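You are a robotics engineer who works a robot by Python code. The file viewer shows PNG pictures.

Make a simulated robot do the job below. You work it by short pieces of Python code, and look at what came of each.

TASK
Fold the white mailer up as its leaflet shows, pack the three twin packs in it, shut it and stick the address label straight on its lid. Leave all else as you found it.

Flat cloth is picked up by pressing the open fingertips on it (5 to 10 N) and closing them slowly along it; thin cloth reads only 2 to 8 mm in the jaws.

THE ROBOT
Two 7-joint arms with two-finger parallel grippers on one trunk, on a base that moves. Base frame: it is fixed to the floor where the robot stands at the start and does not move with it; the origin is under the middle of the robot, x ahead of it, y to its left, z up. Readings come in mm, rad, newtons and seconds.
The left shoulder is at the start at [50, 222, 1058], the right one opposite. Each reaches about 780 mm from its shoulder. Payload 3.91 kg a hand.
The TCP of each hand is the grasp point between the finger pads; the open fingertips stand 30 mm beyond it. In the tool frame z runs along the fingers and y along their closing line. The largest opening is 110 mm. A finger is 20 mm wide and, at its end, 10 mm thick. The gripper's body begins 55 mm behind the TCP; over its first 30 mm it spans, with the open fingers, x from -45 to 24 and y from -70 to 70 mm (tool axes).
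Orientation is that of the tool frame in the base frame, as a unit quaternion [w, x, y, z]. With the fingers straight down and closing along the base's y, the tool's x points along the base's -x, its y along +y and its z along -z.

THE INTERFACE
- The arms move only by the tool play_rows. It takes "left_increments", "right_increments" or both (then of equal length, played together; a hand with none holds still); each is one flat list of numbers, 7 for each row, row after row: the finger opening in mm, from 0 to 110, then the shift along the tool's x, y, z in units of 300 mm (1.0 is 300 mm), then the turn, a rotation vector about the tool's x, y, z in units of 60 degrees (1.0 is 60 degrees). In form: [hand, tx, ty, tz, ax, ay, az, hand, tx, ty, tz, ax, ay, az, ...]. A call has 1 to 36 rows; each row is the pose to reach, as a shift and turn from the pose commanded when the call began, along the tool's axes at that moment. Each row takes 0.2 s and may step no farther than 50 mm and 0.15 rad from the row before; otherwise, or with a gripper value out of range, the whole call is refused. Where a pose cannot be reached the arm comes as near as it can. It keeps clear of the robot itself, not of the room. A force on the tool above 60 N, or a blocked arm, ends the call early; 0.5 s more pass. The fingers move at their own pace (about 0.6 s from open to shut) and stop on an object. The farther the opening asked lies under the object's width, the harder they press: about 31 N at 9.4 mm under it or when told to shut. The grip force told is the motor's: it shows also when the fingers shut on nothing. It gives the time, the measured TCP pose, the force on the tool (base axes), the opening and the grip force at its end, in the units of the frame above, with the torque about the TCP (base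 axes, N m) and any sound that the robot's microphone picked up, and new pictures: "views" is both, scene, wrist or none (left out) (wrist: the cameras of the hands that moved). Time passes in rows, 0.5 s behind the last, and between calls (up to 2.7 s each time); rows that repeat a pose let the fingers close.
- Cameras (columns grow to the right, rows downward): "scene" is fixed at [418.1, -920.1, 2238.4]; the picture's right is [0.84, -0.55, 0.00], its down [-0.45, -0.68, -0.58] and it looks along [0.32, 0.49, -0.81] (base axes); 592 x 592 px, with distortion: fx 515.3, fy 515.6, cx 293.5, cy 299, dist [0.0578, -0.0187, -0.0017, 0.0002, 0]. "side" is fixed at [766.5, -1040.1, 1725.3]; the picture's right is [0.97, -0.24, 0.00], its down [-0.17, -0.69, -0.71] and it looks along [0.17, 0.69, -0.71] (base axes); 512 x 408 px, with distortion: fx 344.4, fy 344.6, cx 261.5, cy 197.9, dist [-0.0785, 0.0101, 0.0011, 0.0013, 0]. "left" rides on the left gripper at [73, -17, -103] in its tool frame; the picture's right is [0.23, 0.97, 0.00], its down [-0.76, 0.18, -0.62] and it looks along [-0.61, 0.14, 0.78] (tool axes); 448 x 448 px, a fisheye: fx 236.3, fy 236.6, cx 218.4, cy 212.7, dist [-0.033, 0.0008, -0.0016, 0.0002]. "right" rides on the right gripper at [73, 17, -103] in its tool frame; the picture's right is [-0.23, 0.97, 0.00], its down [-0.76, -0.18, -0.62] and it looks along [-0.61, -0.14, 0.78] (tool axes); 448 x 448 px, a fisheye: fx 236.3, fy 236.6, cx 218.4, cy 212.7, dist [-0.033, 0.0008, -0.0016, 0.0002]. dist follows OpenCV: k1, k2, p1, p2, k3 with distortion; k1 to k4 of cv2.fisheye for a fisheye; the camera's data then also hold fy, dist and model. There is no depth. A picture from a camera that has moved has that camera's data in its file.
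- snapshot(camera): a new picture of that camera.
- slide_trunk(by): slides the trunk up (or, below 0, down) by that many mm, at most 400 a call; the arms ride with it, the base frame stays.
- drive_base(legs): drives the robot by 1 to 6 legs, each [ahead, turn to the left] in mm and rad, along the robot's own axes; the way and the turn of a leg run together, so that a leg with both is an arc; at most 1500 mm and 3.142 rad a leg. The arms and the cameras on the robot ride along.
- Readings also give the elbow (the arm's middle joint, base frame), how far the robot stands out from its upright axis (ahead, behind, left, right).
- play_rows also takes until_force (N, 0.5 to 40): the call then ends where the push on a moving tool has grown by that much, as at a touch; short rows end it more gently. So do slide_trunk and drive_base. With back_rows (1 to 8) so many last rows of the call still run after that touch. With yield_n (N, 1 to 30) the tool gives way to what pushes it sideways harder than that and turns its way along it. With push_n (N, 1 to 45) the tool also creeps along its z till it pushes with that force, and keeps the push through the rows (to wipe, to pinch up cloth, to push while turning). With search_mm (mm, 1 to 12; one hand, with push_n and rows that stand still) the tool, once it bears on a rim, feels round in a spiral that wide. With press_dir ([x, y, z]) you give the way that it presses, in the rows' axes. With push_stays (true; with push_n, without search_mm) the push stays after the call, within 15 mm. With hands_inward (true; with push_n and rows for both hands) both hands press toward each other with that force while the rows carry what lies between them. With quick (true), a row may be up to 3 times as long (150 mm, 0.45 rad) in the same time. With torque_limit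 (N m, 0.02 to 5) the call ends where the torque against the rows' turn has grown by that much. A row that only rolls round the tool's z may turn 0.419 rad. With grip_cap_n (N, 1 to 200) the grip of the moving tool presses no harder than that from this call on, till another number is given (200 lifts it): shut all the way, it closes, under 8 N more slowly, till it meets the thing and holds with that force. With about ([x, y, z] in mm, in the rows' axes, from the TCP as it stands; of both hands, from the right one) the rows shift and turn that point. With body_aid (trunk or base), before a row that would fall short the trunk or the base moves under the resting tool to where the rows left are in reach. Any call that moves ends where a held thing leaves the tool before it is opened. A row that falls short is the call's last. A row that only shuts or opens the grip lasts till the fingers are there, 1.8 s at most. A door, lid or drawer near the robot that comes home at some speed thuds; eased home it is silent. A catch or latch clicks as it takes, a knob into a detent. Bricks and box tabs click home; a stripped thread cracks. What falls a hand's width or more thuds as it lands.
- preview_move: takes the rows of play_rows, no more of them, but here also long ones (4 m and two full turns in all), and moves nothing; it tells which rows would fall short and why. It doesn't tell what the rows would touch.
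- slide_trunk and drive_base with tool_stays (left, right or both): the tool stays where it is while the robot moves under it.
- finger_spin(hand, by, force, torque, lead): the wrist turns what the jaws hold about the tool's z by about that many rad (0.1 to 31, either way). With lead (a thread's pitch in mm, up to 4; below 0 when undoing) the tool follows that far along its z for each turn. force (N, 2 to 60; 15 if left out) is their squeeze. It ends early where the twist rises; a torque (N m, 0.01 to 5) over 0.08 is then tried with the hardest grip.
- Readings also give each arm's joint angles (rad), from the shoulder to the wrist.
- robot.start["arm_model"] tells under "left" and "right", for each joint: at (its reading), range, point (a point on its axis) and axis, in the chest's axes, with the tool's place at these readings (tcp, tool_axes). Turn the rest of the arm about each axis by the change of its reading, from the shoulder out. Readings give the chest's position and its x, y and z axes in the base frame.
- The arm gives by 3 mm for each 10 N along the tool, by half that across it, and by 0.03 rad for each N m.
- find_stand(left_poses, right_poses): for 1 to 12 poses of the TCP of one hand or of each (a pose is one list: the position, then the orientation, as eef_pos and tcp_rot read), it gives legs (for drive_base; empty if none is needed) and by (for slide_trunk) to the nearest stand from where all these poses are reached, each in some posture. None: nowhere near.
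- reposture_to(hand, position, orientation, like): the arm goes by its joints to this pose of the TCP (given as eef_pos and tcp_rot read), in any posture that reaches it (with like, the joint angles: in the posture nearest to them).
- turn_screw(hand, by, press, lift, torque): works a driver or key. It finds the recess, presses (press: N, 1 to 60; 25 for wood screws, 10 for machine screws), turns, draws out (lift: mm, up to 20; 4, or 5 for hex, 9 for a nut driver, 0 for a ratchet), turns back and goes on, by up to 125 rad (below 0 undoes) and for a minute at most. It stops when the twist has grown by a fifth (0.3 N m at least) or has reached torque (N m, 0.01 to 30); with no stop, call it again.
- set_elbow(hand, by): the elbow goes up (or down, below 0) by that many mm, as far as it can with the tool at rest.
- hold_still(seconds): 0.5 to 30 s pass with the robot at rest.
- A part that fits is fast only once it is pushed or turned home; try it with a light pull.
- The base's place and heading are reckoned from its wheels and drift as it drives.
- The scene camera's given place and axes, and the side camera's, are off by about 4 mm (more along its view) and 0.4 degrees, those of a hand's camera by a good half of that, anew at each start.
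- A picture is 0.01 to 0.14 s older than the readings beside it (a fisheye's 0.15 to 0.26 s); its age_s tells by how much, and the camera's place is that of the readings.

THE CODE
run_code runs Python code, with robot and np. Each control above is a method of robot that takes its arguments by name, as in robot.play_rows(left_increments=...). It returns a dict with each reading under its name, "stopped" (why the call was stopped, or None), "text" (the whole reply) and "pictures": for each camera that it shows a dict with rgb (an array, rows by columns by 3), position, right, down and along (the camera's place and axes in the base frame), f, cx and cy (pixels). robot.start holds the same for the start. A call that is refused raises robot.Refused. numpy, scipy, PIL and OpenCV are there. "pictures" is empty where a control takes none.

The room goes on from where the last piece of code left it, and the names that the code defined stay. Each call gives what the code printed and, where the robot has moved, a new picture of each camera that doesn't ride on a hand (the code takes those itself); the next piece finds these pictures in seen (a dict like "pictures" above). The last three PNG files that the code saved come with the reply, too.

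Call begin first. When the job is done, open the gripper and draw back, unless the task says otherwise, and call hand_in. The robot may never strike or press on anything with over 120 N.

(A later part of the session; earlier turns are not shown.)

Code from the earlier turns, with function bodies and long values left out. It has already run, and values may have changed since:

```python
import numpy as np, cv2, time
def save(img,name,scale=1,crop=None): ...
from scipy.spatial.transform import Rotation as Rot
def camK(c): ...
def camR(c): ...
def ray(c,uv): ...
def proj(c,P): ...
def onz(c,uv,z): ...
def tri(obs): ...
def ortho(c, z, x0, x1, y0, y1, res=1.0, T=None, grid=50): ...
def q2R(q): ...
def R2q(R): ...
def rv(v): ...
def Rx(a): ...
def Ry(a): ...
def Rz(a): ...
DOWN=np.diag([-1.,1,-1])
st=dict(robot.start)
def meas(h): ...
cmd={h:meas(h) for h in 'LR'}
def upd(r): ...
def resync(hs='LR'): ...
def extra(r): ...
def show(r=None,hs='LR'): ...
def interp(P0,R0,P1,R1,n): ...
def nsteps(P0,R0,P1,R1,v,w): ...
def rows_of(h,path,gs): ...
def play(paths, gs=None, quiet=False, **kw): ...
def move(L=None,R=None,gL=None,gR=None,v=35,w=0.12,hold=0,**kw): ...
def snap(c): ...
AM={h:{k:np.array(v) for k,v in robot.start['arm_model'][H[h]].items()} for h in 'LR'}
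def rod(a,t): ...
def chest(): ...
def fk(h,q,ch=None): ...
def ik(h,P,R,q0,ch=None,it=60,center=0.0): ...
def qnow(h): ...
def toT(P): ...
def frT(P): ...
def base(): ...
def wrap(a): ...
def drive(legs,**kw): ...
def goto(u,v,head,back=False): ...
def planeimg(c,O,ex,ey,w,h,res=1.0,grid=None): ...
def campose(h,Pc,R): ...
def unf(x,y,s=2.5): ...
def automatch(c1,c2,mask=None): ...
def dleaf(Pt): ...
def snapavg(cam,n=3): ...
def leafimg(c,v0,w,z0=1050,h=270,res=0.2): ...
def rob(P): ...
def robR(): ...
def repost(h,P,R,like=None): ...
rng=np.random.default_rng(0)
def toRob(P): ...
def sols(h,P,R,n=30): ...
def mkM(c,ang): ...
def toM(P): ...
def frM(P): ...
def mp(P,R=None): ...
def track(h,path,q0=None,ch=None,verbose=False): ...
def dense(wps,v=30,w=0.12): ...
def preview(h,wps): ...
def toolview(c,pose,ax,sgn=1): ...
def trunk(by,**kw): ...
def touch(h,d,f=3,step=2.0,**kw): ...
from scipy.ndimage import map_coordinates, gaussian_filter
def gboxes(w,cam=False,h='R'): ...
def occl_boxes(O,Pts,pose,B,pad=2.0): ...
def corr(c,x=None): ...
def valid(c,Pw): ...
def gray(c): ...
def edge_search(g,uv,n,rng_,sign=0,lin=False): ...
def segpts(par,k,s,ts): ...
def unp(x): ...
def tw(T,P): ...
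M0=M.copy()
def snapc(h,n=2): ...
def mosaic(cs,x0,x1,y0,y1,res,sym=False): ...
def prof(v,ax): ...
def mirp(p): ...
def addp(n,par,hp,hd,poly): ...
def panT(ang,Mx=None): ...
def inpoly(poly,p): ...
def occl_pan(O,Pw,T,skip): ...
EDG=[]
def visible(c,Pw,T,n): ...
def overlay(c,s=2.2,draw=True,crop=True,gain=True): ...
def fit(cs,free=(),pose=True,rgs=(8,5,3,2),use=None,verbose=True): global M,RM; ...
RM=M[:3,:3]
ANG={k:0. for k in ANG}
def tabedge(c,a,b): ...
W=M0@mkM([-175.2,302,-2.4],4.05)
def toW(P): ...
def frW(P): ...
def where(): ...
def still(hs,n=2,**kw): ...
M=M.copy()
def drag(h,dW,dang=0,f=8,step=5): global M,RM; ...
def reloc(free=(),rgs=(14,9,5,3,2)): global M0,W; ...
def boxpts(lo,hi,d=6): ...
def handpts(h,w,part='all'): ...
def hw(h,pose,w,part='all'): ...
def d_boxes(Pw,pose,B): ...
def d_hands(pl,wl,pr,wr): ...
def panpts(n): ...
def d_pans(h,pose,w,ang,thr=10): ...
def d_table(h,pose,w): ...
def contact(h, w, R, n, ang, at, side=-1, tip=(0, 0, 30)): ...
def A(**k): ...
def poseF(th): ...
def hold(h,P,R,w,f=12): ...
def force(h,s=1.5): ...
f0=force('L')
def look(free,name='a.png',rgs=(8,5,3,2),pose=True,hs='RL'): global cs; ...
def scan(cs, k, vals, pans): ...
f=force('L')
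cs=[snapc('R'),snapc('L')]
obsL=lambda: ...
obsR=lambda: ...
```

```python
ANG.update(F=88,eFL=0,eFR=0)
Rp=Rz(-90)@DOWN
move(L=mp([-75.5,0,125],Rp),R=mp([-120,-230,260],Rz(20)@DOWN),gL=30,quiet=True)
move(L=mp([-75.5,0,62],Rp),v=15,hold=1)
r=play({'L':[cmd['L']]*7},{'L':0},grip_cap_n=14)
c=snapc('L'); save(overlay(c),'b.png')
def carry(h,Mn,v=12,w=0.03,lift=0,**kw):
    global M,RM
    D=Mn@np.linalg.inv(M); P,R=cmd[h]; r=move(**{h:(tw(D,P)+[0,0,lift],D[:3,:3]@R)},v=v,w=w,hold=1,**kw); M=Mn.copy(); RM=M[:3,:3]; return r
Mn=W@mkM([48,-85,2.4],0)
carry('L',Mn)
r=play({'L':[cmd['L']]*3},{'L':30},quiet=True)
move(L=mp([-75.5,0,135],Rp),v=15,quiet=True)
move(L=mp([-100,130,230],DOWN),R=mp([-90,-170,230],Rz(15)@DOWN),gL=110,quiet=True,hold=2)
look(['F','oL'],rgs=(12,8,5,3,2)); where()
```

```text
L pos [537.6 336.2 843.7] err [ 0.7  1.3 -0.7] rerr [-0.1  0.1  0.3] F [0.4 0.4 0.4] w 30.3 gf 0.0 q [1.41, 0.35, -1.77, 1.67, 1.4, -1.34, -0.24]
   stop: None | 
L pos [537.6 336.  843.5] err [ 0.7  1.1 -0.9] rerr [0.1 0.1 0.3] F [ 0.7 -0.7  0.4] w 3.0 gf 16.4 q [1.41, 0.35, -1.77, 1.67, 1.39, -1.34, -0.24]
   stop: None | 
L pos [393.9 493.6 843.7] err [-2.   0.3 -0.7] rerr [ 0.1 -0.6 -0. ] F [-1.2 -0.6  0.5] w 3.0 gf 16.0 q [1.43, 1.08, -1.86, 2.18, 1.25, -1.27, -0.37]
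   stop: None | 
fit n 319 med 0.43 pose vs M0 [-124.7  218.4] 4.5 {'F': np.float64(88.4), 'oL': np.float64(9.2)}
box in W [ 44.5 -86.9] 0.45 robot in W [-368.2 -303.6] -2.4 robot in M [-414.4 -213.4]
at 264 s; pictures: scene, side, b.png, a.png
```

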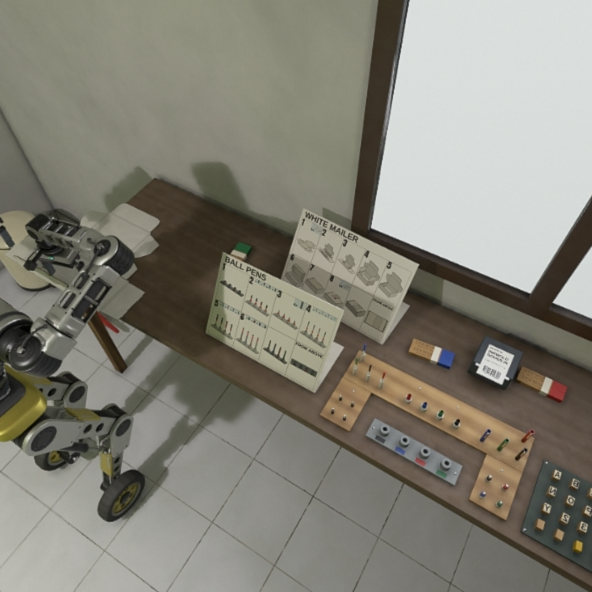

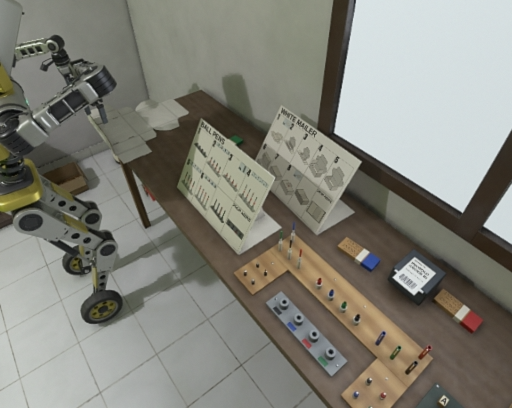

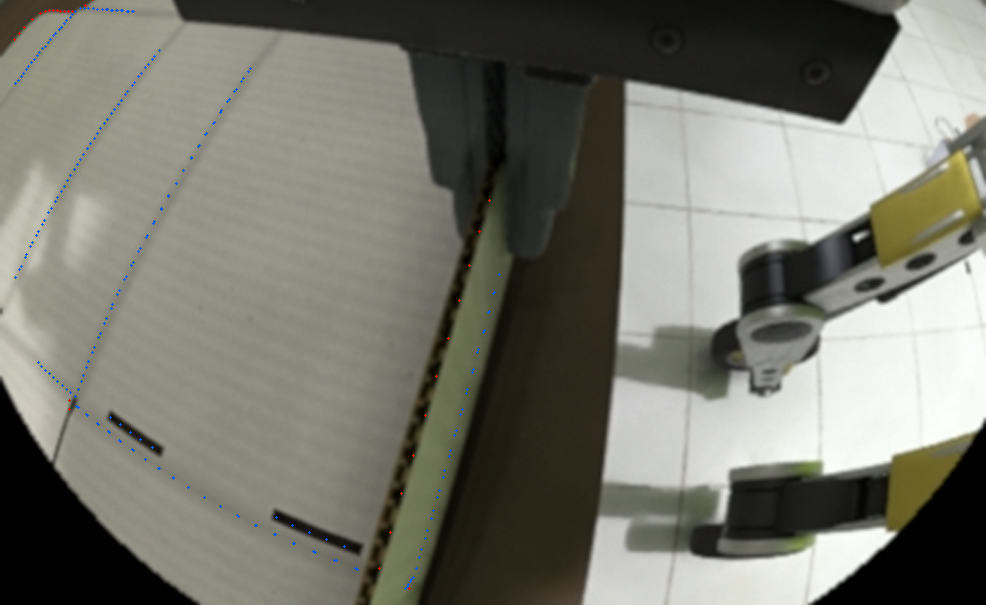

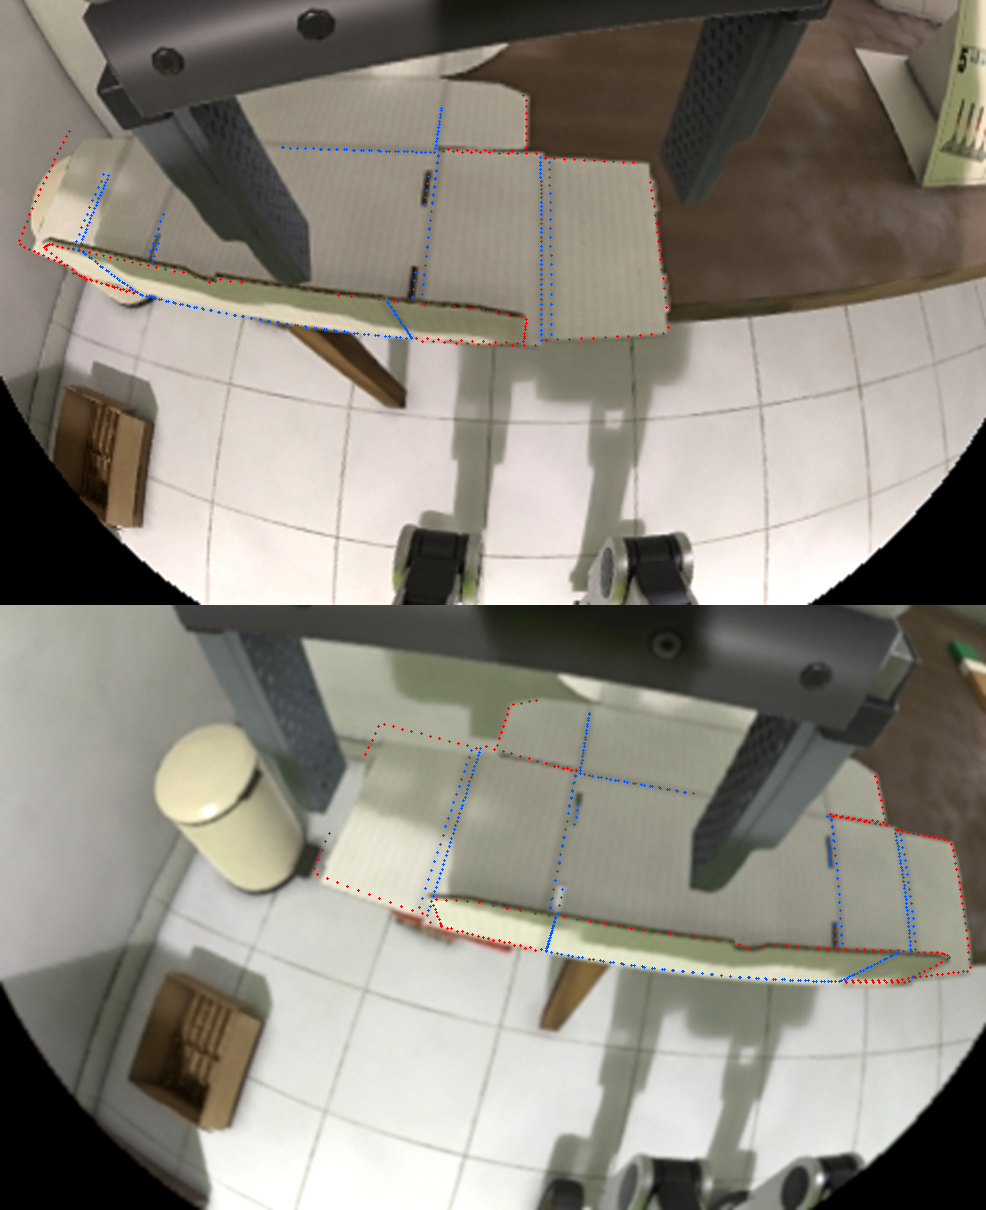

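```python
ANG.update(oL=-2); fit(cs,['F','oL'],rgs=(4,3,2)); where()
def ori(z,x):
    z=np.array(z,float);z/=np.linalg.norm(z);x=np.array(x,float);x-=z*(x@z);x/=np.linalg.norm(x);return np.c_[x,np.cross(z,x),z]
def oriB(th):
    t=np.radians(th); n=np.array([-np.sin(t),0,np.cos(t)]); d=np.array([np.cos(t),0,np.sin(t)])
    k=np.interp(th,[0,20,80,130],[0.15,0.1,-0.25,-0.35])
    return RM@ori(np.array([0,-1,0])+0.14*n+k*d,[0,0,1])
def poseB(th,r=58,y=99): return contact('L',0,oriB(th),'B',A(B=th),(73.5+r,y))
hold1=mp([0,-20,30],Rz(90)@DOWN); hold2=mp([15,-235,30],Rz(90)@DOWN)
for th in(0,10,20,40,60,80,90,110,128):
    t=poseB(th); hp=hold1 if th<=80 else hold2
    print(th,toM(t[0]+t[1][:,2]*30),round(d_hands(t,0,hp,50),1),round(d_table('L',t,0),1),d_pans('L',t,0,A(B=th),12),d_pans('R',hp,60,A(B=th),15))
def chestat(xm,ym,z,yaw=0): return frM([xm,ym,0])*[1,1,0]+[0,0,z],RM@Rz(yaw)
preB=(poseB(0)[0]+RM@[0,0,-15],oriB(0)); preB0=(preB[0]+RM@[20,110,0],preB[1]); preB1=(preB0[0]+[0,0,200],preB[1])
pathB=[preB1,preB0,preB]+[poseB(t) for t in range(0,129,8)]
for xm,ym,z in((-400,-30,1050),(-370,-30,1050),(-370,-30,980),(-370,-100,1000),(-400,-100,1000),(-350,-213,1000)):
    ch=chestat(xm,ym,z); q0=ik('L',*obsL(),qnow('L'),ch,center=.1)[0]; w,qs=track('L',dense([obsL()]+pathB,40,.2),q0,ch)
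    q1=ik('R',*obsR(),qnow('R'),ch,center=.1)[0]; w2,_=track('R',dense([obsR(),hold1,hold2],40,.2),q1,ch)
    print(xm,ym,z,w,w2,np.round(qs[-17],2).tolist(),np.round(qs[-1],2).tolist())
```

```text
fit n 371 med 0.33 pose vs M0 [-123.8  218.5] 4.33 {'F': np.float64(87.8), 'oL': np.float64(1.3)}
box in W [ 45.3 -86.9] 0.28 robot in W [-368.2 -303.6] -2.4 robot in M [-414.6 -214.7]
0 [131.5  99.  -12.1] 142.0 11.0 {'B': 0.2, 'lid': 8.3, 'eBL': 1.4, 'eBL/body': -2.1, 'oL/body': -0.5, 'sL/body': 1.6, 'iL/body': 2.6, 'wL': 10.9} {'base': 0.0}
10 [132.8  99.   -3.4] 142.3 11.1 {'B': 0.5, 'lid': 7.8, 'eBL': 1.7, 'eBL/body': -2.7, 'oL/body': -6.6, 'sL/body': -4.7, 'iL/body': -4.2, 'wL': 10.2} {'base': 0.0}
20 [132.7  99.    5.8] 139.7 11.1 {'B': 1.1, 'lid': 9.0, 'eBL': 1.6, 'eBL/body': -1.4, 'oL/body': -3.3, 'sL/body': 0.4, 'iL/body': 0.1, 'wL': 11.0} {'base': 0.0}
40 [127.6  99.   24.6] 128.5 20.2 {'B': 1.2, 'eBL': 1.5, 'eBL/body': 3.8, 'oL/body': 4.8, 'sL/body': 9.3, 'iL/body': 10.0} {'base': 0.0}
60 [115.2  99.   41.8] 115.6 36.0 {'B': 1.1, 'eBL': 0.9, 'eBL/body': 4.2} {'base': 0.0}
80 [96.2 99.  53.8] 103.3 48.2 {'B': 0.4, 'lid': 8.8, 'eBL': 0.7, 'eBL/body': 5.5, 'wL': 11.2} {'base': 0.0}
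90 [84.9 99.  56.9] 292.0 51.5 {'B': 0.2, 'lid': 6.7, 'eBL': 0.2, 'eBL/body': 5.6, 'wL': 9.1} {'iR': 0.0}
110 [66.5 99.  58.1] 288.6 53.3 {'B': 0.8, 'lid': 8.4, 'eBL': 0.8, 'eBL/body': 8.5, 'wL': 8.4, 'wL/body': 10.8} {'iR': 0.0}
128 [49.6 99.  53.8] 287.3 49.4 {'B': 1.1, 'lid': 11.8, 'eBL': 0.9, 'eBL/body': 10.6, 'wL': 11.3, 'wL/body': -3.0} {'iR': 0.0}
-400 -30 1050 [814.96, 151.87, 0.01] [0.0, 0.0, 0.41] [2.96, -0.39, -0.88, 0.04, 1.84, -2.0, -2.99] [2.96, -0.39, -1.26, 0.04, 1.41, -1.78, -2.99]
-370 -30 1050 [831.62, 119.81, 0.01] [0.0, 0.0, 0.31] [2.96, -0.39, -1.46, 0.04, 1.38, -1.71, -2.99] [2.96, -0.39, -1.14, 0.04, 1.65, -1.56, -2.99]
-370 -30 980 [1.39, 0.42, 0.01] [0.0, 0.0, 0.31] [0.45, 0.52, -0.33, 1.25, 2.31, -1.31, 1.55] [0.44, 0.87, -0.3, 1.9, 2.01, -1.21, 2.17]
-370 -100 1000 [11.69, 0.74, 0.01] [0.0, 0.0, 0.39] [0.49, 0.57, -0.26, 1.03, 2.34, -1.53, 1.46] [0.33, 0.96, -0.19, 1.76, 2.15, -1.32, 1.97]
-400 -100 1000 [805.03, 111.68, 0.01] [0.0, 0.0, 0.37] [2.96, -0.39, -1.12, 0.04, 1.61, -2.0, -2.99] [2.96, -0.39, -1.09, 0.04, 1.58, -1.58, -2.99]
-350 -213 1000 [56.35, 17.66, 0.01] [0.0, 0.0, 0.02] [0.6, 0.67, -0.19, 0.68, 2.33, -1.86, 1.38] [0.41, 1.38, -0.53, 1.53, 2.64, -1.39, 1.51]
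at 264 s; pictures: none, as the robot has not moved
```

```python
ANG.update(oL=-1)
def ik(h,P,R,q0,ch=None,it=60,center=0.0):
    q=np.array(q0,float); lo,hi=AM[h]['range'].T; wt=np.ones(7)
    for k in range(it):
        p_,Rr,pts,ax=fk(h,q,ch)
        e=np.r_[(P-p_)/200,Rot.from_matrix(R@Rr.T).as_rotvec()]
        if np.linalg.norm(e)<1e-3 and (center==0 or k>it-8): break
        J=np.r_[np.cross(ax,p_-pts).T/200,ax.T]; lam=1e-3+0.3*min(e@e,1)
        for rep in range(2):
            Jw=J*wt if rep else J
            dq=Jw.T@np.linalg.solve(Jw@Jw.T+lam*np.eye(6),e)
            wt=np.where(((q>=hi-0.011)&(dq>0))|((q<=lo+0.011)&(dq<0)),0.,1.)
            if wt.all(): break
        if center and k<it-8:
            u=(q-(lo+hi)/2)/((hi-lo)/2); nv=np.linalg.svd(J)[2][-1]; dq+=nv*(nv@(-center*u**5))
        s=np.abs(dq).max()
        if s>0.2: dq*=0.2/s
        q=np.clip(q+dq,lo+0.01,hi-0.01)
    return q,np.linalg.norm(e[:3])*200,np.degrees(np.linalg.norm(e[3:])),float(np.minimum(q-lo,hi-q).min())
def oriB(th):
    t=np.radians(th); n=np.array([-np.sin(t),0,np.cos(t)]); d=np.array([np.cos(t),0,np.sin(t)])
    k=np.interp(th,[0,20,80,130],[0.0,-0.05,-0.25,-0.25]); m=np.interp(th,[0,60,130],[0.12,0.2,0.35]); t2=np.radians(min(th,90))
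    return RM@ori(np.array([0,-1,0])+m*n+k*d,[np.cos(t2),0,np.sin(t2)])
def poseB(th,r=60,y=None): return contact('L',0,oriB(th),'B',A(B=th),(73.5+r,np.interp(th,[0,20,50],[102,102,95]) if y is None else y))
for th in(0,10,20,40,60,80,90,110,128):
    t=poseB(th); hp=hold1 if th<=80 else hold2
    print(th,toM(t[0]+t[1][:,2]*30),round(d_hands(t,0,hp,50),1),round(d_table('L',t,0),1),d_pans('L',t,0,A(B=th),12))
def mkB():
    global preB,preB0,preB1,pathB
    preB=(poseB(0)[0]+RM@[0,0,-12],oriB(0)); preB0=(preB[0]+RM@[0,110,0],preB[1]); preB1=(preB0[0]+RM@[-20,0,200],preB[1])
    pathB=[preB1,preB0,preB]+[poseB(t) for t in range(0,129,8)]
mkB()
for xm,ym,z in((-370,-30,1000),(-350,-30,1000),(-350,-30,950),(-350,50,1000),(-330,-30,1000)):
    ch=chestat(xm,ym,z); q0=ik('L',*obsL(),qnow('L'),ch,center=.1)[0]; w,qs=track('L',dense([obsL()]+pathB,40,.2),q0,ch)
    print(xm,ym,z,w,np.round(q0,2).tolist(),np.round(qs[-17],2).tolist(),np.round(qs[-1],2).tolist())
```

```text
0 [133.5 102.  -12.1] 143.3 14.5 {'B': 0.0, 'lid': 6.0, 'eBL': -0.1, 'eBL/body': 5.8, 'wL': 8.5}
10 [134.5 102.   -1.6] 143.7 14.3 {'B': 0.0, 'lid': 6.0, 'eBL': 0.3, 'eBL/body': 6.1, 'wL': 8.5}
20 [133.7 102.    9. ] 141.6 14.5 {'B': 0.0, 'lid': 6.0, 'eBL': 0.7, 'eBL/body': 6.5, 'wL': 8.5}
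40 [126.6  97.3  28.9] 127.0 20.2 {'B': 0.0, 'lid': 5.6, 'eBL': 1.5, 'eBL/body': 3.0, 'wL': 8.0}
60 [113.2  95.   45.2] 111.2 35.1 {'B': 0.5, 'lid': 5.2, 'eBL': 1.8, 'eBL/body': 2.2, 'wL': 7.4}
80 [95.1 95.  56. ] 99.3 47.8 {'B': 0.7, 'lid': 4.9, 'eBL': 3.0, 'eBL/body': 4.5, 'wL': 7.1}
90 [84.9 95.  58.9] 287.6 52.2 {'B': 0.7, 'lid': 5.1, 'eBL': 3.5, 'eBL/body': 5.1, 'wL': 7.2}
110 [65.2 95.  59.7] 283.7 53.5 {'B': 0.8, 'lid': 6.8, 'eBL': 3.4, 'eBL/body': 9.4, 'wL': 9.2}
128 [47.8 95.  55. ] 282.2 49.3 {'B': 1.1, 'lid': 10.5, 'eBL': 3.9, 'wL/body': 8.6}
-370 -30 1000 [124.43, 45.92, 0.01] [2.22, 0.92, -1.54, 2.16, 2.21, -1.78, 1.32] [0.53, 0.13, 0.26, 1.07, 1.67, -1.84, -2.99] [0.62, 0.27, 0.05, 2.15, 1.58, -2.0, -2.99]
-350 -30 1000 [118.17, 43.94, 0.01] [2.23, 0.94, -1.51, 2.22, 2.26, -1.78, 1.38] [0.52, 0.0, 0.47, 1.14, 1.5, -1.98, -2.99] [0.6, 0.21, 0.11, 2.2, 1.59, -2.0, -2.99]
-350 -30 950 [104.68, 38.62, 0.01] [2.34, 0.89, -1.49, 2.08, 2.35, -1.88, 1.34] [0.49, 0.22, 0.14, 1.26, 1.86, -1.74, -2.91] [0.67, 0.29, 0.1, 2.18, 1.7, -2.0, -2.99]
-350 50 1000 [74.36, 39.37, 0.01] [2.2, 0.64, -1.47, 2.14, 2.25, -1.68, 1.56] [0.46, -0.11, 0.33, 1.23, 1.47, -1.83, -2.99] [1.82, 0.9, -2.16, 1.87, -0.07, 0.71, -1.78]
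-330 -30 1000 [115.39, 41.95, 0.01] [2.24, 0.96, -1.46, 2.28, 2.3, -1.78, 1.43] [0.45, 0.02, 0.43, 1.23, 1.57, -1.97, -2.99] [0.58, 0.14, 0.16, 2.25, 1.61, -2.0, -2.99]
at 264 s; pictures: none, as the robot has not moved
```

```python
def oriB(th):
    t=np.radians(th); n=np.array([-np.sin(t),0,np.cos(t)]); d=np.array([np.cos(t),0,np.sin(t)])
    k=np.interp(th,[0,20,80,130],[0.0,-0.05,-0.25,-0.25]); m=np.interp(th,[0,60,130],[0.12,0.2,0.35]); t2=np.radians(np.interp(th,[0,30,90],[42,42,90]))
    return RM@ori(np.array([0,-1,0])+m*n+k*d,[np.cos(t2),0,np.sin(t2)])
for th in(0,10,20,30,40,60,80,90,110,128):
    t=poseB(th); print(th,toM(t[0]+t[1][:,2]*30),round(d_table('L',t,0),1),d_pans('L',t,0,A(B=th),12))
mkB()
viaB=lambda: mp([0,230,220],Rx(-45)@Rz(-90)@DOWN)
for xm,ym,z in((-370,-30,1000),(-350,-30,1000),(-350,-30,950),(-350,50,1000),(-330,-30,1000)):
    ch=chestat(xm,ym,z); q0=ik('L',*obsL(),qnow('L'),ch,center=.1)[0]; pp=dense([obsL(),viaB()]+pathB,40,.2); w,qs=track('L',pp,q0,ch)
    print(xm,ym,z,w,np.round(qs[-22],2).tolist(),np.round(qs[-17],2).tolist(),np.round(qs[-1],2).tolist(),[round(float(np.linalg.norm(fk('L',q,ch)[0]-t[0]))) for q,t in zip(qs,pp)][::2])
```

```text
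0 [133.5 102.  -16.2] 14.1 {'B': 0.4, 'lid': 11.7, 'eBL': 0.8, 'eBL/body': 6.3, 'oL/body': 2.9, 'sL/body': 6.7, 'iL/body': 6.7}
10 [135.2 102.   -5.2] 14.0 {'B': 1.1, 'lid': 11.2, 'eBL': 1.0, 'eBL/body': 6.6}
20 [134.7 102.    6.3] 14.2 {'B': 0.3, 'lid': 9.9, 'eBL': 1.4, 'eBL/body': 6.9}
30 [131.9  99.7  17.7] 13.6 {'B': 0.9, 'lid': 8.1, 'eBL': 1.4, 'eBL/body': 4.9, 'wL': 10.5}
40 [127.6  97.3  27.8] 19.0 {'B': 0.7, 'lid': 7.4, 'eBL': 1.8, 'eBL/body': 3.2, 'wL': 9.9}
60 [114.   95.   44.8] 35.0 {'B': 0.7, 'lid': 6.2, 'eBL': 1.8, 'eBL/body': 2.4, 'wL': 8.5}
80 [95.4 95.  56. ] 48.0 {'B': 0.6, 'lid': 5.2, 'eBL': 3.0, 'eBL/body': 4.5, 'wL': 7.5}
90 [84.9 95.  58.9] 52.2 {'B': 0.7, 'lid': 5.1, 'eBL': 3.5, 'eBL/body': 5.1, 'wL': 7.2}
110 [65.2 95.  59.7] 53.5 {'B': 0.8, 'lid': 6.8, 'eBL': 3.4, 'eBL/body': 9.4, 'wL': 9.2}
128 [47.8 95.  55. ] 49.3 {'B': 1.1, 'lid': 10.5, 'eBL': 3.9, 'wL/body': 8.6}
-370 -30 1000 [124.43, 46.17, 0.01] [0.51, 0.16, 0.59, 1.4, 1.66, -2.0, -2.99] [0.4, 0.13, 0.25, 1.57, 1.57, -1.7, -2.99] [0.62, 0.27, 0.05, 2.15, 1.58, -2.0, -2.99] [0, 0, 0, 0, 0, 0, 0, 0, 0, 0, 23, 42, 62, 84, 74, 65, 69, 71, 86, 100, 115, 121, 113, 109]
-350 -30 1000 [118.8, 44.18, 0.01] [0.46, 0.16, 0.59, 1.45, 1.7, -2.0, -2.99] [0.37, 0.08, 0.32, 1.61, 1.57, -1.78, -2.99] [0.6, 0.21, 0.11, 2.2, 1.59, -2.0, -2.99] [0, 0, 0, 0, 0, 0, 0, 0, 0, 0, 18, 37, 58, 80, 74, 65, 68, 67, 82, 96, 111, 118, 123, 116]
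-350 -30 950 [105.31, 38.86, 0.01] [0.53, 0.18, 0.58, 1.47, 1.74, -2.0, -2.99] [0.47, 0.01, 0.42, 1.61, 1.57, -1.9, -2.99] [0.67, 0.29, 0.1, 2.18, 1.7, -2.0, -2.99] [0, 0, 0, 0, 0, 0, 0, 0, 0, 0, 7, 24, 43, 64, 61, 54, 54, 52, 68, 83, 98, 105, 98, 89]
-350 50 1000 [73.87, 39.47, 0.01] [0.46, 0.01, 0.52, 1.56, 1.57, -2.0, -2.99] [0.33, 0.27, -0.14, 1.73, 1.57, -1.28, -2.99] [1.8, 0.9, -2.13, 1.87, -0.1, 0.71, -1.75] [0, 0, 0, 0, 0, 0, 0, 0, 0, 0, 14, 33, 54, 73, 59, 52, 56, 58, 70, 73, 0, 0, 0, 0]
-330 -30 1000 [115.96, 42.18, 0.01] [0.41, 0.16, 0.59, 1.51, 1.75, -2.0, -2.99] [0.35, 0.02, 0.39, 1.65, 1.57, -1.88, -2.99] [0.58, 0.14, 0.16, 2.25, 1.61, -2.0, -2.99] [0, 0, 0, 0, 0, 0, 0, 0, 0, 0, 14, 33, 54, 76, 73, 65, 65, 63, 78, 93, 108, 115, 108, 124]
at 264 s; pictures: none, as the robot has not moved
```

```python
def sols(h,P,R,n=24,ch=None):
    lo,hi=AM[h]['range'].T; out=[]
    for i in range(n):
        q,e,ea,mg=ik(h,P,R,lo+(hi-lo)*rng.uniform(.1,.9,7),ch,it=70,center=0.15)
        if e<1 and ea<0.5 and all(np.abs(q-o[0]).max()>0.7 for o in out): out.append((q,mg))
    out.sort(key=lambda o:-o[1]); return out
def allsol(h,path,ch=None):
    pp=dense(path,40,.2)
    for q,mg in sols(h,*path[0],ch=ch):
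        w,qs=track(h,pp,q,ch); print('  ',w,np.round(q,2).tolist(),'->',np.round(qs[-1],2).tolist(),'elbow',toM(fk(h,q,ch)[2][3]))
for xm,ym,z in((-360,-30,1000),(-360,-30,1080)):
    print(xm,ym,z); allsol('L',pathB,chestat(xm,ym,z))
```

```text
-360 -30 1000
   [0.0, 0.0, 0.24] [1.23, 1.13, -1.32, 1.3, 0.01, 1.43, -0.84] -> [1.11, 1.11, -1.25, 1.76, -0.62, 1.08, -1.42] elbow [-172.8  453.6  174.6]
   [0.0, 0.0, 0.18] [0.71, 0.88, -0.36, 1.3, -0.53, 1.53, -0.47] -> [0.81, 1.02, -0.83, 1.76, -0.83, 1.2, -1.27] elbow [-167.6  416.3   81.4]
   [0.0, 0.0, 0.13] [0.68, 0.82, -0.25, 1.3, 2.53, -1.57, 2.73] -> [0.56, 0.81, -0.41, 1.76, 2.06, -1.42, 2.03] elbow [-163.6  405.4   68.9]
   [11.61, 4.63, 0.01] [1.79, 1.09, -2.16, 1.3, -2.77, -1.48, 2.05] -> [2.02, 0.88, -2.56, 1.72, -2.85, -0.98, 0.99] elbow [-158.9  448.5  239.4]
   [68.85, 18.65, 0.01] [-1.06, 2.24, 0.4, 1.3, 0.71, 1.61, -1.31] -> [-0.98, 2.32, 0.43, 1.76, 0.33, 0.98, -2.17] elbow [-133.8  420.4  294.2]
-360 -30 1080
   [101.63, 18.63, 0.01] [1.12, 1.06, -1.39, 1.18, 0.03, 1.5, -1.03] -> [1.16, 0.21, -1.85, 0.04, -0.12, 2.0, -2.08] elbow [-162.5  442.4  229.6]
   [101.6, 18.64, 0.01] [0.6, 0.78, -0.32, 1.18, -0.62, 1.62, -0.62] -> [1.16, 0.21, -1.85, 0.04, -0.12, 2.0, -2.08] elbow [-173.   397.8  130.4]
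   [101.87, 18.53, 0.01] [0.57, 0.7, -0.17, 1.18, 2.4, -1.68, 2.59] -> [1.15, 0.21, -1.49, 0.04, 2.67, -2.0, 1.07] elbow [-169.3  381.7  115.1]
   [101.62, 18.61, 0.01] [1.58, 1.01, -2.16, 1.18, -2.74, -1.55, 1.87] -> [1.16, 0.21, -2.27, 0.05, -2.85, -2.0, 1.06] elbow [-137.9  435.6  287.4]
at 264 s; pictures: none, as the robot has not moved
```

```python
move(L=(rob([330,170,1050]),robR()@DOWN),R=(rob([330,-170,1050]),robR()@DOWN),quiet=True)
def gotoP(P,head,back=False):
    b=base(); t=np.array(P[:2])-b[:2]; a=np.arctan2(t[1],t[0]); d=np.linalg.norm(t)
    if back: a+=np.pi; d=-d
    return drive([[0,wrap(a-b[2])],[d,0],[0,wrap(head-a)]])
hM=np.arctan2(M[1,0],M[0,0])
gotoP(frM([-425,-25,0]),hM)
move(L=mp([-90,150,250],DOWN),R=mp([-90,-170,250],DOWN),quiet=True,hold=2)
cs=[snapc('R'),snapc('L')]
save(np.vstack([overlay(c) for c in cs]),'a.png')
```

```text
base [ 92.3 334. ] 24.809072529164645 T [-274.8  -53.9] stands [378.0, 293.0, 503.0, 504.0] None
at 276 s; pictures: scene, side, a.png
```

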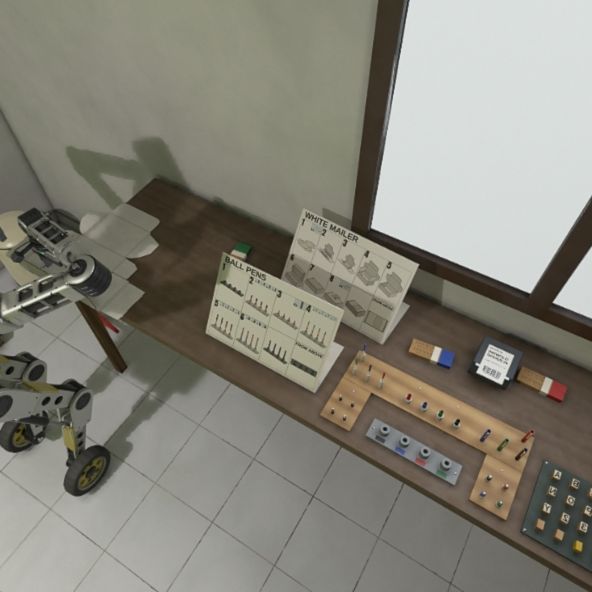

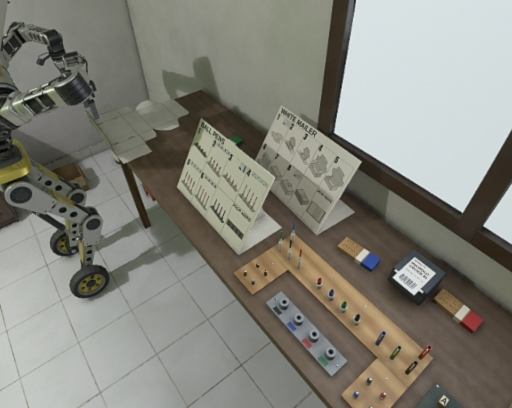

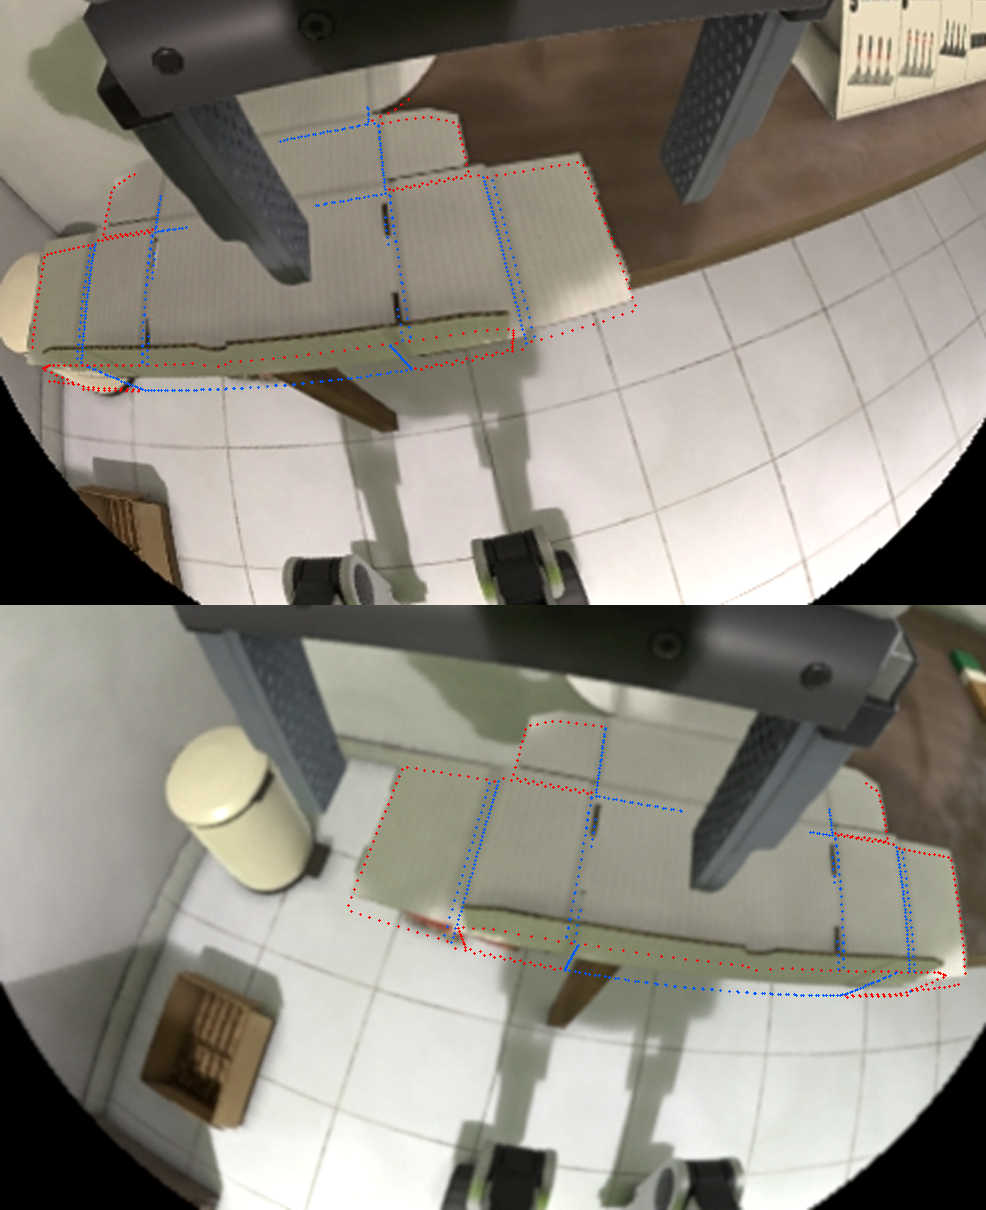

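```python
def shiftall(D):
    global M,W,M0,RM
    M=D@M;W=D@W;M0=D@M0;RM=M[:3,:3]
shiftall(M@mkM([9,0,0],0)@np.linalg.inv(M))
cs=reloc(rgs=(8,5,3,2))
b=toM([*base()[:2],0]); 
move(L=mp([-90,150,250],DOWN),R=mp([-90,-170,250],DOWN),quiet=True)
drive([[-352-b[0],-0.015]])
move(L=mp([-20,260,200],DOWN),R=mp([-20,-200,200],DOWN),quiet=True)
trunk(1000-st['chest position'][2],tool_stays='both')
move(L=mp([-50,170,210],DOWN),R=mp([-50,-170,210],DOWN),quiet=True,hold=2)
cs=reloc(['F'],rgs=(8,5,3,2)); show(); print(st['stands out'])
save(np.vstack([overlay(c) for c in cs]),'a.png')
```

```text
drift [1.7 0.7] -0.46
box in W [ 45.3 -86.9] 0.28 robot in W [-380.1 -112.8] 1.7 robot in M [-425.5  -23.9]
base [159.1 360. ] 24.064227395494576 T [-203.2  -57.9] stands [386.0, 293.0, 501.0, 490.0] None 
chest [160.9, 360.4, 999.0] None
drift [0.3 0.6] 0.01
box in W [ 45.3 -86.9] 0.28 robot in W [-308.6 -115.5] 0.9 robot in M [-354.1  -26.8]
L pos [359.6 662.4 993.5] err [-0.2  1.2  1.1] rerr [0.  0.4 0.2] F [ 1.  -0.3 -0.4] w 110.0 gf 0.0 q [2.04, 0.95, -1.39, 2.14, 2.13, -1.87, 1.3]
R pos [494.4 349.7 991.6] err [-0.6  0.5 -0.8] rerr [ 0.2 -0.3  0.1] F [1.5 0.  0.4] w 109.8 gf 0.0 q [2.26, 0.8, -1.63, 2.14, 2.2, -1.67, 1.37]
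[349.0, 293.0, 515.0, 482.0]
at 283 s; pictures: scene, side, a.png
```

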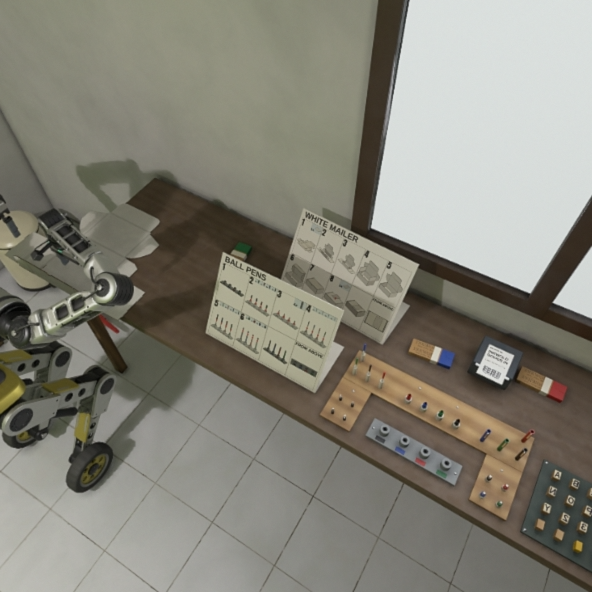

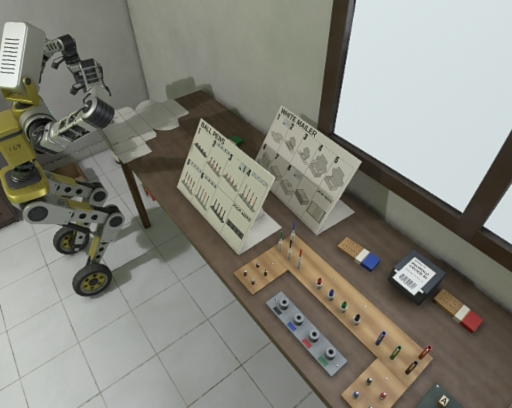

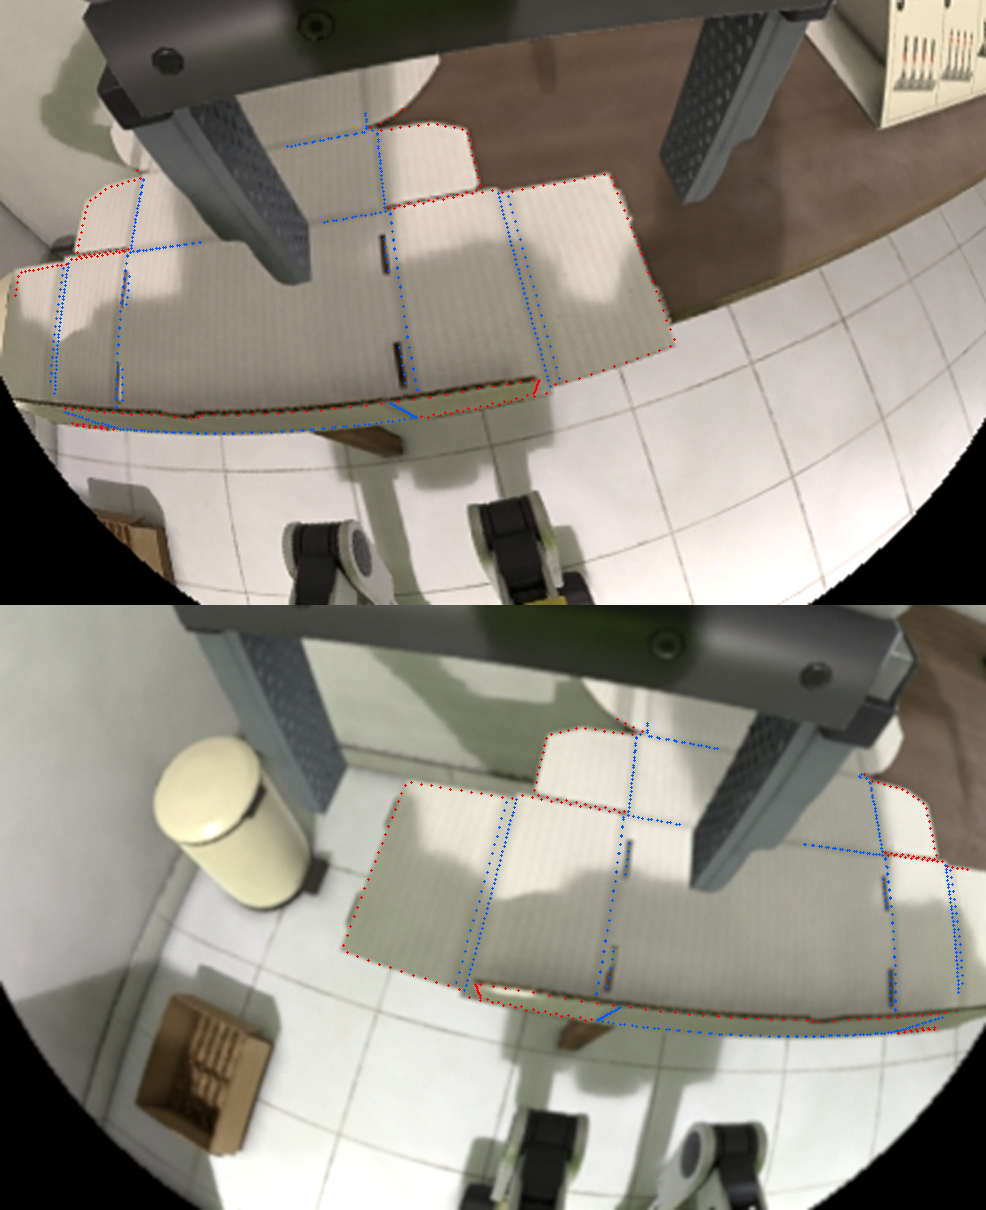

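```python
mkB()
move(R=mp([-40,-220,220],DOWN),L=mp([-10,300,230],DOWN),gL=0,quiet=True)
tq=ik('L',*preB1,[1.23,1.13,-1.32,1.3,0.01,1.43,-0.84],center=.1); print(tq)
tr_=[toM(hw('L',fk('L',qnow('L')+(tq[0]-qnow('L'))*s)[:2],0)) for s in np.linspace(0,1,15)]
print('min z',min(t[:,2].min() for t in tr_),'min y',min(t[:,1].min() for t in tr_))
repost('L',*preB1,tq[0])
print(preview('L',pathB[1:]))
hold('R',[0,-5],DOWN,100,f=20)
move(L=preB0,quiet=True); move(L=(preB[0]+RM@[0,25,0],preB[1]),v=15,hold=1)
cs=[snapc('R'),snapc('L')]
save(np.vstack([overlay(c) for c in cs]),'a.png')
```

```text
(array([ 1.2,  1.1, -1.2,  1.3, -0. ,  1.4, -0.8]), np.float64(7.463310541856328e-08), np.float64(3.289518435159053e-08), 0.5937301969245947)
min z 91.73672155526756 min y 207.04425659929447
L pos [481.6 793.4 949.5] err [ 0.1  0.7 -1.1] rerr [ 0.1 -0.1 -0.2] F [-0.3 -0.1  0.6] w 0.0 gf 19.1 q [1.13, 1.12, -1.17, 1.33, -0.05, 1.42, -0.8]
   stop: None | 
every row is in reach
R pos [475.1 522.  812.5] err [-0.5  0.9  5.1] rerr [ 0.3 -0.2  0.1] F [-0.5 -0.1  0.8] w 99.9 gf 0.2 q [1.89, 0.18, -1.88, 1.84, 1.82, -1.26, 1.58]
   stop: stopped in row 9 (right hand): the force on the tool changed by as much as was asked; the commanded pose now lies on the row's line, as far along as the tool got | 
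R pos [475.1 522.1 812.1] err [ 0.   0.1 -0.4] rerr [-0.1 -0.1 -0. ] F [ 0.8 -3.3 21. ] w 99.9 gf 0.3 q [1.89, 0.18, -1.88, 1.84, 1.81, -1.26, 1.58]
   stop: None | 
hold z 30.1 [-0.  -3.9 29.7]
L pos [533.9 722.5 750.2] err [ 0.2 -0.1 -0.4] rerr [ 0.1 -0.2  0. ] F [ 0.1 -0.9  0. ] w 0.0 gf 19.1 q [0.87, 0.73, -1.24, 0.96, -0.14, 1.44, -1.18]
   stop: None |
at 300 s; pictures: scene, side, a.png
```

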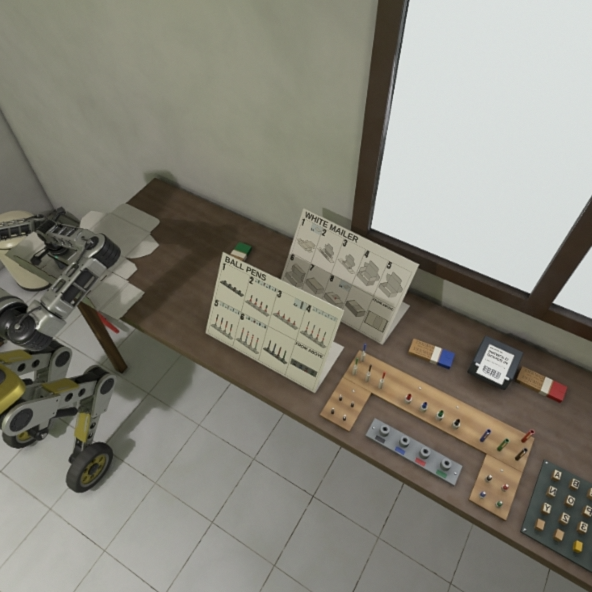

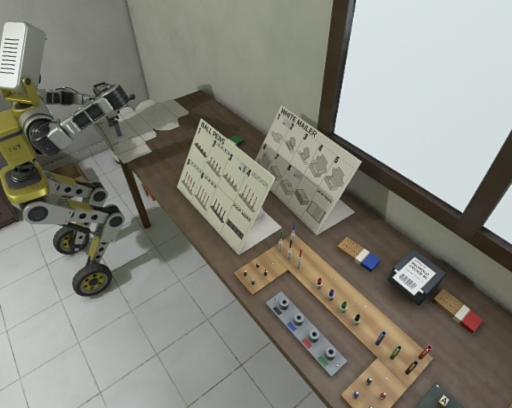

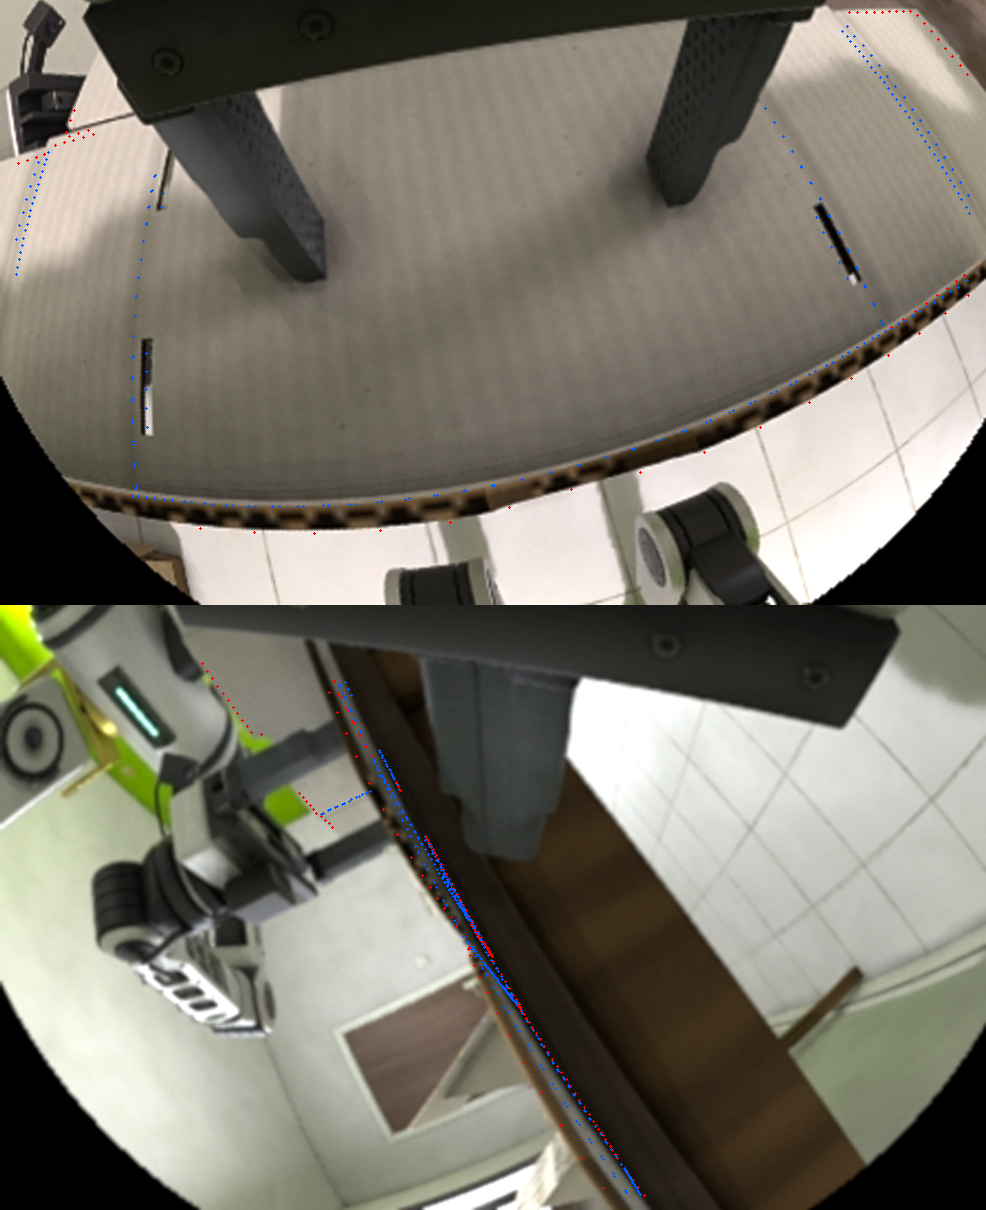

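```python
r=move(L=preB,v=5,until_force=6)
if not r['stopped']:
    f0=force('L')
    play({'L':[poseB(t) for t in np.linspace(-6,45,18)]}); f=force('L'); print(f[0]-f0[0])
    ANG['B']=44; cs=[snapc('R'),snapc('L')]
    save(np.vstack([overlay(c) for c in cs]),'a.png')
```

```text
L pos [544.1 700.7 750.9] err [0.4 1.  0.3] rerr [ 0.1 -0.2  0. ] F [0.5 0.  0.2] w 0.0 gf 19.7 q [0.86, 0.7, -1.24, 1.01, -0.15, 1.36, -1.18]
   stop: None | 
L pos [544.9 696.2 811.8] err [ 0.8  3.2 -2.1] rerr [ 0.3 -0.2  0.1] F [ 0.6  3.7 -4.9] w 0.0 gf 18.8 q [1.05, 0.71, -1.28, 1.03, -0.26, 1.5, -1.21]
   stop: None | 
[-0.2  3.3 -5.5]
at 309 s; pictures: scene, side, a.png
```

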